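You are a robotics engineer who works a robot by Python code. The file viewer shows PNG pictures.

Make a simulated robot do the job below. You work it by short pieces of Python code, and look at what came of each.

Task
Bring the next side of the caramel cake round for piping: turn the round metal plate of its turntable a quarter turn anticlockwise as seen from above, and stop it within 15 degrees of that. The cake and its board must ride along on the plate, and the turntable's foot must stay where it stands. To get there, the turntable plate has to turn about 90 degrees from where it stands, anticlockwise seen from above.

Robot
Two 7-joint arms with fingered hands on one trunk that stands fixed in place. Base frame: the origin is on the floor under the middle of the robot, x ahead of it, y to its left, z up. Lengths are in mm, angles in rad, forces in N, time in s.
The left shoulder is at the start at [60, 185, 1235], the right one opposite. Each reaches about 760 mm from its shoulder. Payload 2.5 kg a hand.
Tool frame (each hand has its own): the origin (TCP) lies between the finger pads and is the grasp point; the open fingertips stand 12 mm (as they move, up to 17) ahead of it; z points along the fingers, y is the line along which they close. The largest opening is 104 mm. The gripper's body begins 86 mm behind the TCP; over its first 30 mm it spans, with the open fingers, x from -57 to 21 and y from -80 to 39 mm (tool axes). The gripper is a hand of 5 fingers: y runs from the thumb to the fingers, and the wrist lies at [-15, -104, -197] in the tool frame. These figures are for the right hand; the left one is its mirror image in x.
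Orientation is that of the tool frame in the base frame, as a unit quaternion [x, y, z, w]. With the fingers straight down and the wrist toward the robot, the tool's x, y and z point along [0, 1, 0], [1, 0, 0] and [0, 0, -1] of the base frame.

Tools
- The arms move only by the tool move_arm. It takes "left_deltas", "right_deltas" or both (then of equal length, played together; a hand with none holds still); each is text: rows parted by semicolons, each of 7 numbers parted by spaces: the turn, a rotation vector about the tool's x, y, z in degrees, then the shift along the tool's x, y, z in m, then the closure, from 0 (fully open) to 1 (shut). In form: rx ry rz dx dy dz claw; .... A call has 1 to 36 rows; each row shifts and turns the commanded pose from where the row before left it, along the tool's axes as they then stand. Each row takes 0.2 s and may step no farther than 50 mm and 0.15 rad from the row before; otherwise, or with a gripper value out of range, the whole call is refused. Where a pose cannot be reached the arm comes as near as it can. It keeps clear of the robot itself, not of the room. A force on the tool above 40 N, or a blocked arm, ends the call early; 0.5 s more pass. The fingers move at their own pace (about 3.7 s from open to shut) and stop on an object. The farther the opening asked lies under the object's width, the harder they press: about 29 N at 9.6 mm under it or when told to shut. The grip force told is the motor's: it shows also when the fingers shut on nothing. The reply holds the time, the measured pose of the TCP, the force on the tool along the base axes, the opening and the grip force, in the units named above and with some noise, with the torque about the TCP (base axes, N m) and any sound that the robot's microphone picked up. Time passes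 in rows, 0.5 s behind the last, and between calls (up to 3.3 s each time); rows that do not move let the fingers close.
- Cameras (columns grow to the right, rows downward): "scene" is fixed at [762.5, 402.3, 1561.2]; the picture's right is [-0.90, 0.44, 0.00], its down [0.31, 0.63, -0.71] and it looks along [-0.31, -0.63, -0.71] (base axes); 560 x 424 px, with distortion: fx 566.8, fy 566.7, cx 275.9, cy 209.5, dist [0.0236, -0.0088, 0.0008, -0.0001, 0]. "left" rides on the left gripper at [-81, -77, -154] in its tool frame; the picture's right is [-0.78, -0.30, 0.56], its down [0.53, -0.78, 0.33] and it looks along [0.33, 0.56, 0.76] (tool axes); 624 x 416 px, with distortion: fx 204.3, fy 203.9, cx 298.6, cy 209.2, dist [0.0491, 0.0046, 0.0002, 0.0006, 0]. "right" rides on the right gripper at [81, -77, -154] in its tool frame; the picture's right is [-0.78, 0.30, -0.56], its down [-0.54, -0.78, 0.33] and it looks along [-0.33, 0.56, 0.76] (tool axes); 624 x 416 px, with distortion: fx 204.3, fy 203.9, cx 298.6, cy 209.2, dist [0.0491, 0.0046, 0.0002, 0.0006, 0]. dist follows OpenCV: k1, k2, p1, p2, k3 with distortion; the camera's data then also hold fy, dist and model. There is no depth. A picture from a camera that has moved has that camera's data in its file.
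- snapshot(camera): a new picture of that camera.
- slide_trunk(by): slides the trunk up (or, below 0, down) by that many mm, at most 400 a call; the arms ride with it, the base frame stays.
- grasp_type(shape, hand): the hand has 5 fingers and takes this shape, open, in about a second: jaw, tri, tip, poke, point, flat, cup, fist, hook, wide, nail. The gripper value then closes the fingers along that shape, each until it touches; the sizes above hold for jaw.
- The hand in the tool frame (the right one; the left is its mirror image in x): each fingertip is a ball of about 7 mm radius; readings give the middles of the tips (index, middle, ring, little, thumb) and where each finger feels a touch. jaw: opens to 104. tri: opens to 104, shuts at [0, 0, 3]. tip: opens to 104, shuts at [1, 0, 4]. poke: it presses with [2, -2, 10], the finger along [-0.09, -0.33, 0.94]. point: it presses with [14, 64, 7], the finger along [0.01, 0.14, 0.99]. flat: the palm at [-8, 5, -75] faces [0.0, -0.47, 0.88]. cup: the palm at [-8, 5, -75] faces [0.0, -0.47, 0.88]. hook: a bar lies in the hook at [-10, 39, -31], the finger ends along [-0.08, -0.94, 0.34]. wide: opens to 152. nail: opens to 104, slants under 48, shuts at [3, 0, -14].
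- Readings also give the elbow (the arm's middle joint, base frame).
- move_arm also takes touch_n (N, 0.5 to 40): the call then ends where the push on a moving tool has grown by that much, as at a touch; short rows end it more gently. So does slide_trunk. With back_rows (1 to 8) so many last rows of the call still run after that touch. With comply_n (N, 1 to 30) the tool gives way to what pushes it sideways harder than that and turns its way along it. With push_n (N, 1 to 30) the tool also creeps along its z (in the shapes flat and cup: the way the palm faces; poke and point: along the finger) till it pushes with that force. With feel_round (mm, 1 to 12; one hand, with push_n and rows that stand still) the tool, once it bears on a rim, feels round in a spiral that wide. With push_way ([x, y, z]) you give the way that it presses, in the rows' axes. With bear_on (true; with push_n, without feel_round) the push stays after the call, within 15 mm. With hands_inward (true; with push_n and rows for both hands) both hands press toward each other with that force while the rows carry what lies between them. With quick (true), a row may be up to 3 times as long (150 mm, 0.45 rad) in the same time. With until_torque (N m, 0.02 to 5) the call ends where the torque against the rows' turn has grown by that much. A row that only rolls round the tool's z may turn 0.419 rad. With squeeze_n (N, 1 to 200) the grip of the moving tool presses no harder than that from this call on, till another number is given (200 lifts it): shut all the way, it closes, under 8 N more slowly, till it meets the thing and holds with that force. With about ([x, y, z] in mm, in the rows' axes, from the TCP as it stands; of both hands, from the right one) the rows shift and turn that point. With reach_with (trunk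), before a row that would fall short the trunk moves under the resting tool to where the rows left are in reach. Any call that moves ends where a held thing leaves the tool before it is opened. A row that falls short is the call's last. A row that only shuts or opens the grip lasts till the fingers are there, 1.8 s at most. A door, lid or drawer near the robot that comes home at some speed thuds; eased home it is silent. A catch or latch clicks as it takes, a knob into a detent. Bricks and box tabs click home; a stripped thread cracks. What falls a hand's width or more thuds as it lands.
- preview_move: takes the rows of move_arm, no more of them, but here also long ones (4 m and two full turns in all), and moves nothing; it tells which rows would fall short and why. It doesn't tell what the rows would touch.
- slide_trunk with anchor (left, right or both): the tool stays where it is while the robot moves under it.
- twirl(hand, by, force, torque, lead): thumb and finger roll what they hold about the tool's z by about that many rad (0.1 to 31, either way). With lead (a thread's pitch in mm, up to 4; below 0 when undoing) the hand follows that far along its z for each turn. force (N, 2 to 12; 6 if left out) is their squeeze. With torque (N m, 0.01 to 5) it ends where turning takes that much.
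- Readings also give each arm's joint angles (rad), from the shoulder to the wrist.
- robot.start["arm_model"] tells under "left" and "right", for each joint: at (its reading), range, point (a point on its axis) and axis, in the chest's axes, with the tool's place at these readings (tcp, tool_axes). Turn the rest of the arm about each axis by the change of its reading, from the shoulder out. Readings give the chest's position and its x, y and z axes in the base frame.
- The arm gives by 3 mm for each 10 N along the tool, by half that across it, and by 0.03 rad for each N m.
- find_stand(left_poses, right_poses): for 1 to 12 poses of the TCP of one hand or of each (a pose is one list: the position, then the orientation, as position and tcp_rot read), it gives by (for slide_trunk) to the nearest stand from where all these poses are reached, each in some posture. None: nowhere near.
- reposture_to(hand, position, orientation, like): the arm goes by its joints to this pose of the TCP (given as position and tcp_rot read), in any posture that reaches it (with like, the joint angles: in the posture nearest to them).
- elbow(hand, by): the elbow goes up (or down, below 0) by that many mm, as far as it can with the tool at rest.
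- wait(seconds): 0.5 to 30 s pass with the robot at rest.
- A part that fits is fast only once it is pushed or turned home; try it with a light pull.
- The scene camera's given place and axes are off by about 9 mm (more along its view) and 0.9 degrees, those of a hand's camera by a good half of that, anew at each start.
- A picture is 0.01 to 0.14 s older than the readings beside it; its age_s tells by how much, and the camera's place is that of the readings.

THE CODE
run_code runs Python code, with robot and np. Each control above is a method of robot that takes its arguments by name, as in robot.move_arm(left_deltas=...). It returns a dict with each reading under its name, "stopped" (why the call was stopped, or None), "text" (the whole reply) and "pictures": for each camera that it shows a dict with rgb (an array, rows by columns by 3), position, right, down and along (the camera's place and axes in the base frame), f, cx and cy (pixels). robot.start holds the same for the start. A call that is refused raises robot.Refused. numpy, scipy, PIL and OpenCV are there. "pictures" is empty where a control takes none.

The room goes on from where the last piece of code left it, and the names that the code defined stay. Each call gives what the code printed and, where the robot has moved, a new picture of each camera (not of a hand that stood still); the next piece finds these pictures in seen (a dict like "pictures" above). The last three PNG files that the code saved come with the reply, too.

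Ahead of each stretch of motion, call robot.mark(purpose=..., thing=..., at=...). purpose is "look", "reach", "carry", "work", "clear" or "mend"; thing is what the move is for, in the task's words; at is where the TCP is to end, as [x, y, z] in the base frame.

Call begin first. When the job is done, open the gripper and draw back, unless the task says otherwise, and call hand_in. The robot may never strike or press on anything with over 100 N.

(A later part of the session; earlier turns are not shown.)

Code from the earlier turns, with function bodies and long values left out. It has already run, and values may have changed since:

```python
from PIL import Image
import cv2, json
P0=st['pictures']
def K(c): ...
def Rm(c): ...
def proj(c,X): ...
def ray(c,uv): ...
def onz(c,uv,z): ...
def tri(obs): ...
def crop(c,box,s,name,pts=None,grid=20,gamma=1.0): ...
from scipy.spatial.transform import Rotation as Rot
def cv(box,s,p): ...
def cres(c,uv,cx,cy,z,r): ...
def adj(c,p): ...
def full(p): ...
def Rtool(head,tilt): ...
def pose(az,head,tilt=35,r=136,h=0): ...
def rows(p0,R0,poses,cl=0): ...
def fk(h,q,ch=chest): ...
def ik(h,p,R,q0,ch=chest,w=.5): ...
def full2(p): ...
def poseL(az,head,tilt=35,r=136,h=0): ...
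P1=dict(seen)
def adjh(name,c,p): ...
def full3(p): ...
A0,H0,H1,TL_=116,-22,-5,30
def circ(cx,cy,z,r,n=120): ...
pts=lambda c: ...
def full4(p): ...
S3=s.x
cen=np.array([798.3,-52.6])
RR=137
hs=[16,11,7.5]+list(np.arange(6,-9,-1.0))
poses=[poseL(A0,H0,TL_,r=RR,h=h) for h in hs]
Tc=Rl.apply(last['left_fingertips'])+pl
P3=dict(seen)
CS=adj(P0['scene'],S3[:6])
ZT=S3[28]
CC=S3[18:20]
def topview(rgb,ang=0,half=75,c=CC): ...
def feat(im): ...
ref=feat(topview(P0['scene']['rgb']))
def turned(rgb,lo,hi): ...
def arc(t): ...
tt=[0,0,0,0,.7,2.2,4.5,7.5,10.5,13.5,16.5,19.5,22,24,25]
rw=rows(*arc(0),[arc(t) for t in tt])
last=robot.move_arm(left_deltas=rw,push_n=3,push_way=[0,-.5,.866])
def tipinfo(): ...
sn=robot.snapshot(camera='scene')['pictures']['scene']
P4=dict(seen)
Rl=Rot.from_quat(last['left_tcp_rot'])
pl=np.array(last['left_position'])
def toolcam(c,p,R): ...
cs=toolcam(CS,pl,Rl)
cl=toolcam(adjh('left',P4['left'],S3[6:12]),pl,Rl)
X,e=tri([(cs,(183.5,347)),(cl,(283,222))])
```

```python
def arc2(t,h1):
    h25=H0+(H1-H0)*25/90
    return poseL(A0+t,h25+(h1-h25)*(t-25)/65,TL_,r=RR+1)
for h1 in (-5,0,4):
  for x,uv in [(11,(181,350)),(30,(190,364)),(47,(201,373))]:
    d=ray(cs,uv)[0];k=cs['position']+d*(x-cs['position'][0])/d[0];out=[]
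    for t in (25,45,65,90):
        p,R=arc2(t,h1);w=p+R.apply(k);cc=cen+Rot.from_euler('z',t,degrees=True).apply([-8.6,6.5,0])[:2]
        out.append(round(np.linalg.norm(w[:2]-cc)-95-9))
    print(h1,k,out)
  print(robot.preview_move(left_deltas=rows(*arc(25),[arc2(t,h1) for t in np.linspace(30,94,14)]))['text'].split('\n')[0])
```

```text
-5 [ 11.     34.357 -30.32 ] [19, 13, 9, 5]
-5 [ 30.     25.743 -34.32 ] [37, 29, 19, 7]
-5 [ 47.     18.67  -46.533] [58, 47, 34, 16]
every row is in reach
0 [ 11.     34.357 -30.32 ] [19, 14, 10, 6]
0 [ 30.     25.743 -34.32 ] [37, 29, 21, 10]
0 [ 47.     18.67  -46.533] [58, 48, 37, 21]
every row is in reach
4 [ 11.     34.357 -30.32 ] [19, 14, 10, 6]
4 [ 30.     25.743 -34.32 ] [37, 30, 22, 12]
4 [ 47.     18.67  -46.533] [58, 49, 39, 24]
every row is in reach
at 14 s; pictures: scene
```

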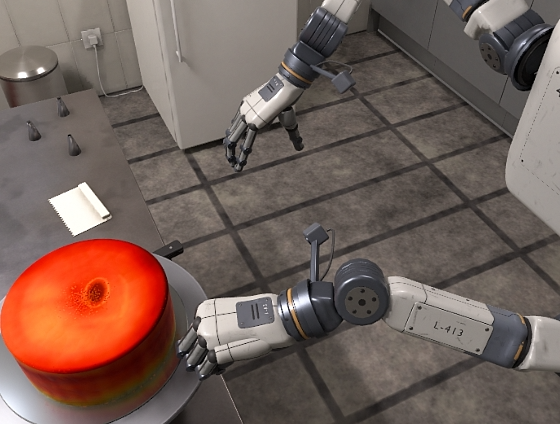

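```python
def arc3(t):
    h25=H0+(H1-H0)*25/90;u=(t-25)/65;w=min(1,u*1.4)
    return poseL(A0+t,h25+(2-h25)*u,30+8*w,r=RR+1+1.5*w)
n=26;v=np.minimum(1,np.minimum((np.arange(n)+.5)/4,(n-np.arange(n)-.5)/6));tt=list(25+65.5*np.cumsum(v)/v.sum())+[90.5,90.5]
rw=rows(*arc(25),[arc3(t) for t in tt])
pv=robot.preview_move(left_deltas=rw)['text'];print(pv)
if pv.startswith('every row'):
    robot.mark(purpose='work',thing='turntable plate',at=[float(x) for x in arc3(90.5)[0]])
    last=robot.move_arm(left_deltas=rw,push_n=2.8,push_way=[0,-.574,.819]);print(last['text'])
    tipinfo()
    sn=robot.snapshot(camera='scene')['pictures']['scene'];print('after',turned(sn['rgb'],20,130))
```

```text
every row is in reach
left fingertips at the last pose, as now bent (base frame): [[677.0, -115.0, 949.0], [641.0, -105.0, 985.0], [633.0, -89.0, 990.0], [627.0, -77.0, 994.0], [646.0, -120.0, 981.0]]
time: 19.7
left_position: [672.7, -111.6, 951.5]
left_tcp_rot: [0.655, 0.681, 0.235, 0.229]
left_force: [1.1, 0.9, 3.5]
left_mean force: [0.43, -0.15, 2.62]
left_ft_torque: [0.01, -0.04, 0.02]
left_grip_width: 0.0
left_grasp_force: 0.1
left_shape: poke
left_fingertips: [[-1.7, 3.6, 3.3], [8.8, -4.0, -47.0], [24.9, -7.1, -55.2], [37.0, -8.8, -62.2], [-6.0, -2.7, -41.3]]
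left_touch: [[-2.1, 0.0, 7.5], -, -, -, -]
left_joint angles: [1.15, -0.302, -1.005, 0.766, -0.38, -1.002, 1.239]
left_elbow: [293.7, 86.5, 1021.0]
right_position: [447.7, -284.8, 943.3]
right_tcp_rot: [0.707, 0.707, -0.001, 0.0]
right_force: [0.5, 0.2, 0.3]
right_mean force: [-0.32, 0.3, 0.13]
right_ft_torque: [-0.02, 0.02, 0.0]
right_grip_width: 103.9
right_grasp_force: 0.1
right_shape: jaw
right_fingertips: [[6.4, 58.0, 3.2], [-10.7, 58.9, 3.7], [-27.8, 58.4, 0.5], [-43.5, 57.2, -18.9], [1.1, -59.1, 1.9]]
right_joint angles: [-0.384, 2.087, 0.218, 2.061, 1.375, -0.688, 0.916]
right_elbow: [129.1, -416.3, 1234.0]
left joints allow a turn about the tool's z of: [1.047, 0.0]
trunk travel left (down, up): [-511.0, 429.0]
chest position: [-0.2, 0.2, 1115.3]
chest axes: [[1.0, 0.0, 0.0002], [0.0, 1.0, -0.0001], [-0.0002, 0.0001, 1.0]]
tip [ 677.631 -113.118  951.148] r 134.99415155720425 az 206.63452476420434
after (0.981, np.float64(90.5), 1.0, 1.0)
at 20 s; pictures: scene, left
```

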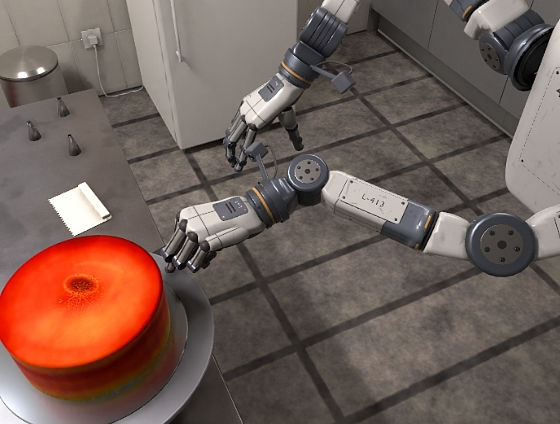

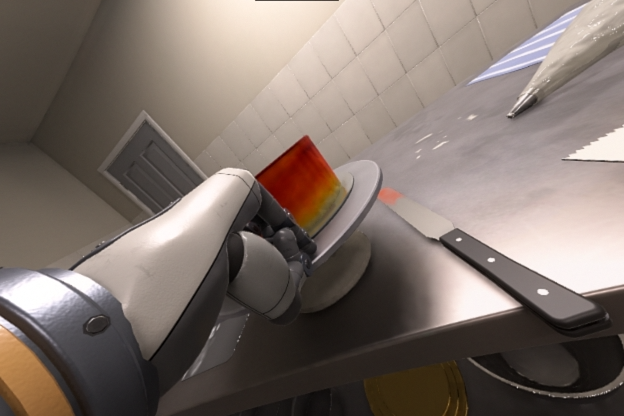

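```python
Rl=Rot.from_quat(last['left_tcp_rot']);pl=np.array(last['left_position'])
off=[(0,0,.8),(0,0,2),(0,0,3.5),(0,0,6),(-1,0,11),(-7,-1,20),(-21,1,32),(-44,10,44),(-70,24,53),(-94,39,59),(-110,50,62),(-116,54,63)]
rw=rows(pl,Rl,[(pl+o,Rl) for o in off])
pv=robot.preview_move(left_deltas=rw)['text'];print(pv)
if pv.startswith('every row'):
    robot.mark(purpose='clear',thing='turntable plate',at=[float(x) for x in pl+off[-1]])
    last=robot.move_arm(left_deltas=rw);print(last['text'])
    sn=robot.snapshot(camera='scene')['pictures']['scene'];print('after',turned(sn['rgb'],20,130))
```

```text
every row is in reach
left fingertips at the last pose, as now bent (base frame): [[562.0, -60.0, 1013.0], [525.0, -51.0, 1048.0], [517.0, -35.0, 1053.0], [511.0, -23.0, 1057.0], [530.0, -66.0, 1044.0]]
time: 22.5
left_position: [556.7, -58.7, 1015.7]
left_tcp_rot: [0.655, 0.681, 0.234, 0.228]
left_force: [0.3, -0.2, 0.2]
left_ft_torque: [-0.02, -0.03, 0.01]
left_grip_width: 0.0
left_grasp_force: 0.0
left_shape: poke
left_fingertips: [[-1.4, 0.6, 3.1], [8.8, -4.0, -47.0], [24.9, -7.1, -55.2], [37.0, -8.8, -62.2], [-6.0, -2.7, -41.3]]
left_joint angles: [1.311, 0.133, -1.33, 1.721, 0.023, -1.625, 1.346]
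left_elbow: [320.7, 201.9, 1051.7]
right_position: [447.9, -284.9, 943.2]
right_tcp_rot: [0.707, 0.707, -0.001, 0.0]
right_force: [-0.4, 1.0, 0.0]
right_ft_torque: [0.01, 0.01, 0.0]
right_grip_width: 103.9
right_grasp_force: 0.0
right_shape: jaw
right_fingertips: [[6.4, 58.0, 3.2], [-10.7, 58.9, 3.7], [-27.8, 58.4, 0.5], [-43.5, 57.2, -18.9], [1.1, -59.1, 1.9]]
right_joint angles: [-0.382, 2.087, 0.218, 2.061, 1.379, -0.689, 0.913]
right_elbow: [129.1, -416.3, 1234.0]
left joints allow a turn about the tool's z of: [2.967, -0.873]
trunk travel left (down, up): [-510.0, 430.0]
chest position: [-0.6, -0.8, 1115.4]
chest axes: [[1.0, 0.0, 0.0], [0.0, 1.0, 0.0], [0.0, 0.0, 1.0]]
after (0.981, np.float64(90.5), 1.0, 1.0)
at 22 s; pictures: scene, left
```

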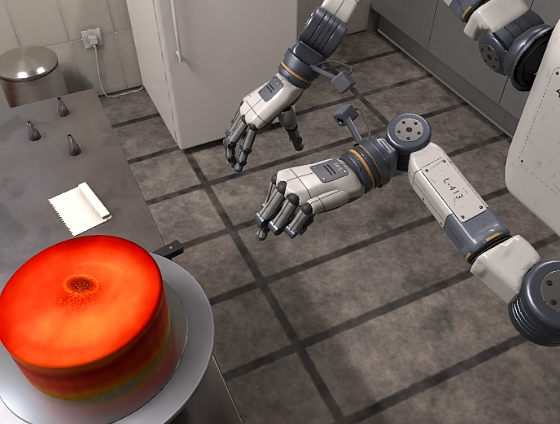

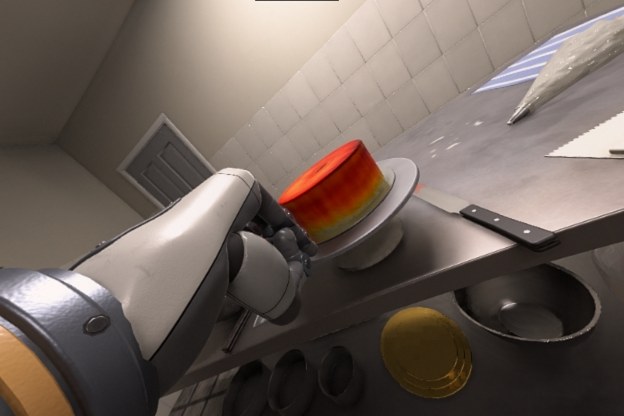

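```python
robot.mark(purpose='clear',thing='turntable plate',at=[float(x) for x in last['left_position']])
last=robot.grasp_type(shape='jaw',hand='left');print(last['left_grip_width'],last['stopped'],last['time'])
sn=robot.snapshot(camera='scene')['pictures']['scene'];print('final',turned(sn['rgb'],20,130))
sr=robot.snapshot(camera='right')['pictures']['right']
Image.fromarray(np.hstack([topview(P0['scene']['rgb'],half=115),topview(sn['rgb'],half=115)])).save('a.png')
Image.fromarray(np.hstack([P1['right']['rgb'][:160,160:340],sr['rgb'][:160,160:340]])).resize((1440,640),Image.BICUBIC).save('b.png')
crop(sn,(0,220,260,424),4,'c.png',pts=[((0,255,0),proj(CS,circ(*S3[18:22]))),((0,255,255),proj(CS,circ(*S3[22:26])))])
```

```text
93.9 None 23.4
final (0.981, np.float64(90.5), 1.0, 1.0)
at 24 s; pictures: scene, left, a.png, b.png, c.png
```

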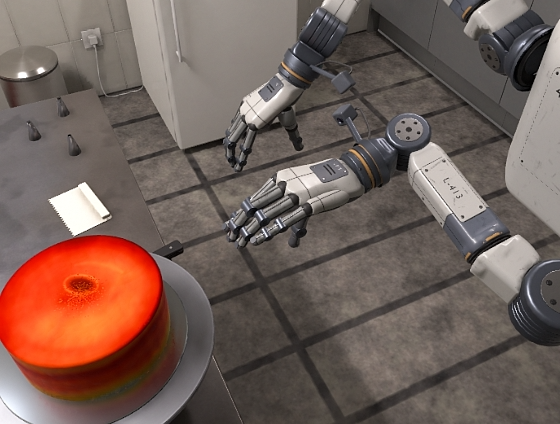

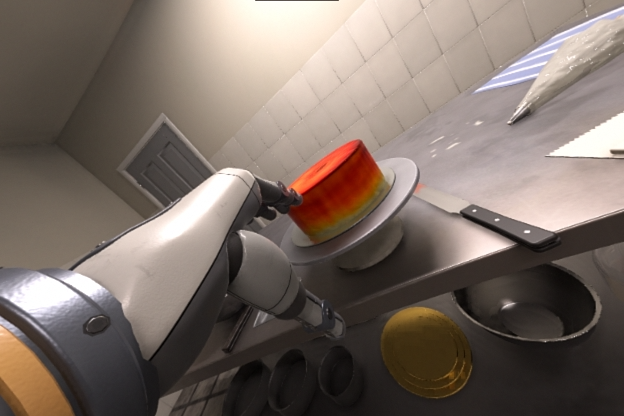

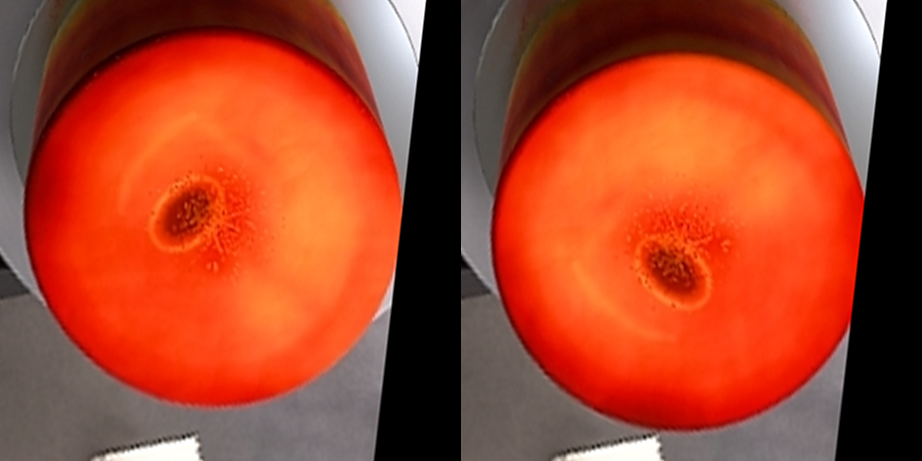

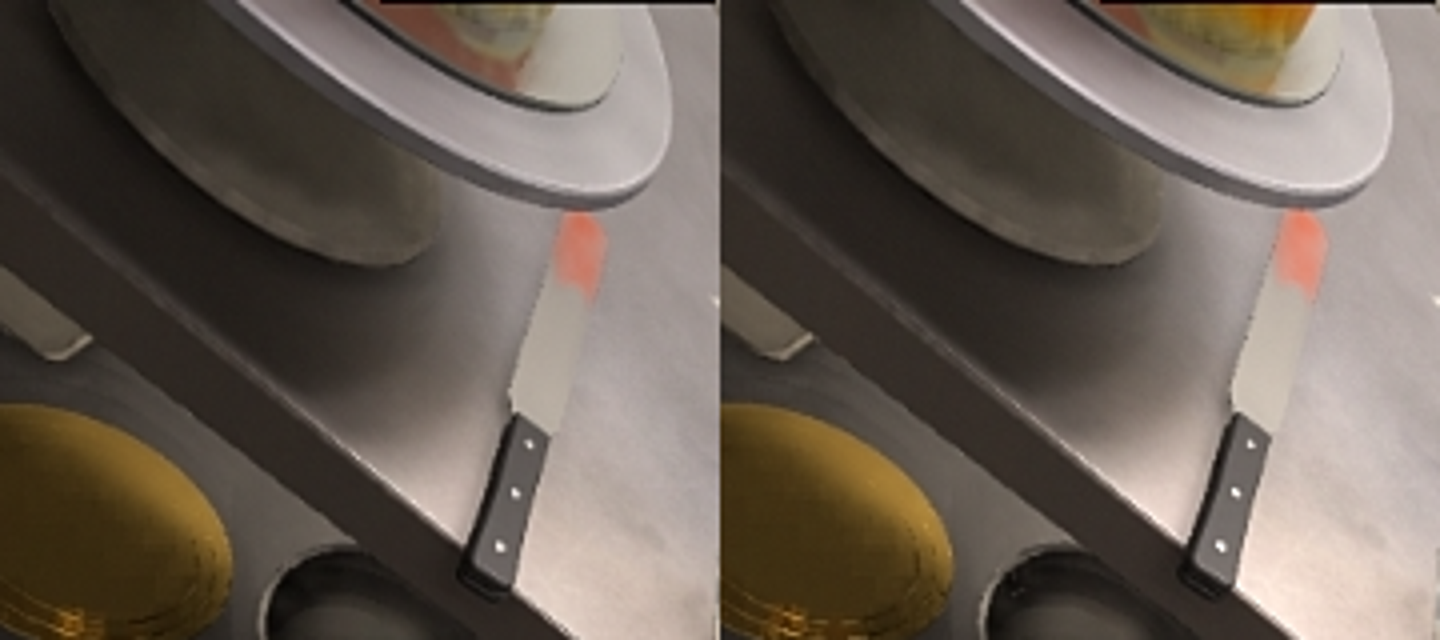

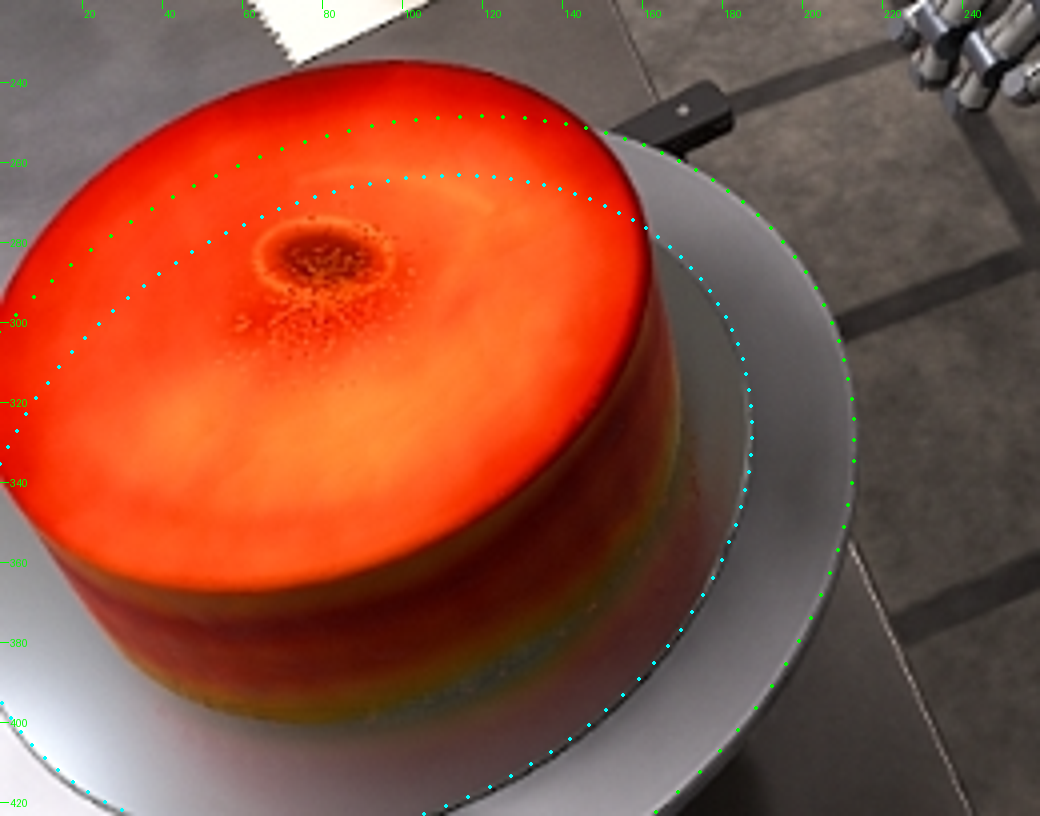

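Request:
hand_in()

```text
Handed in.
```

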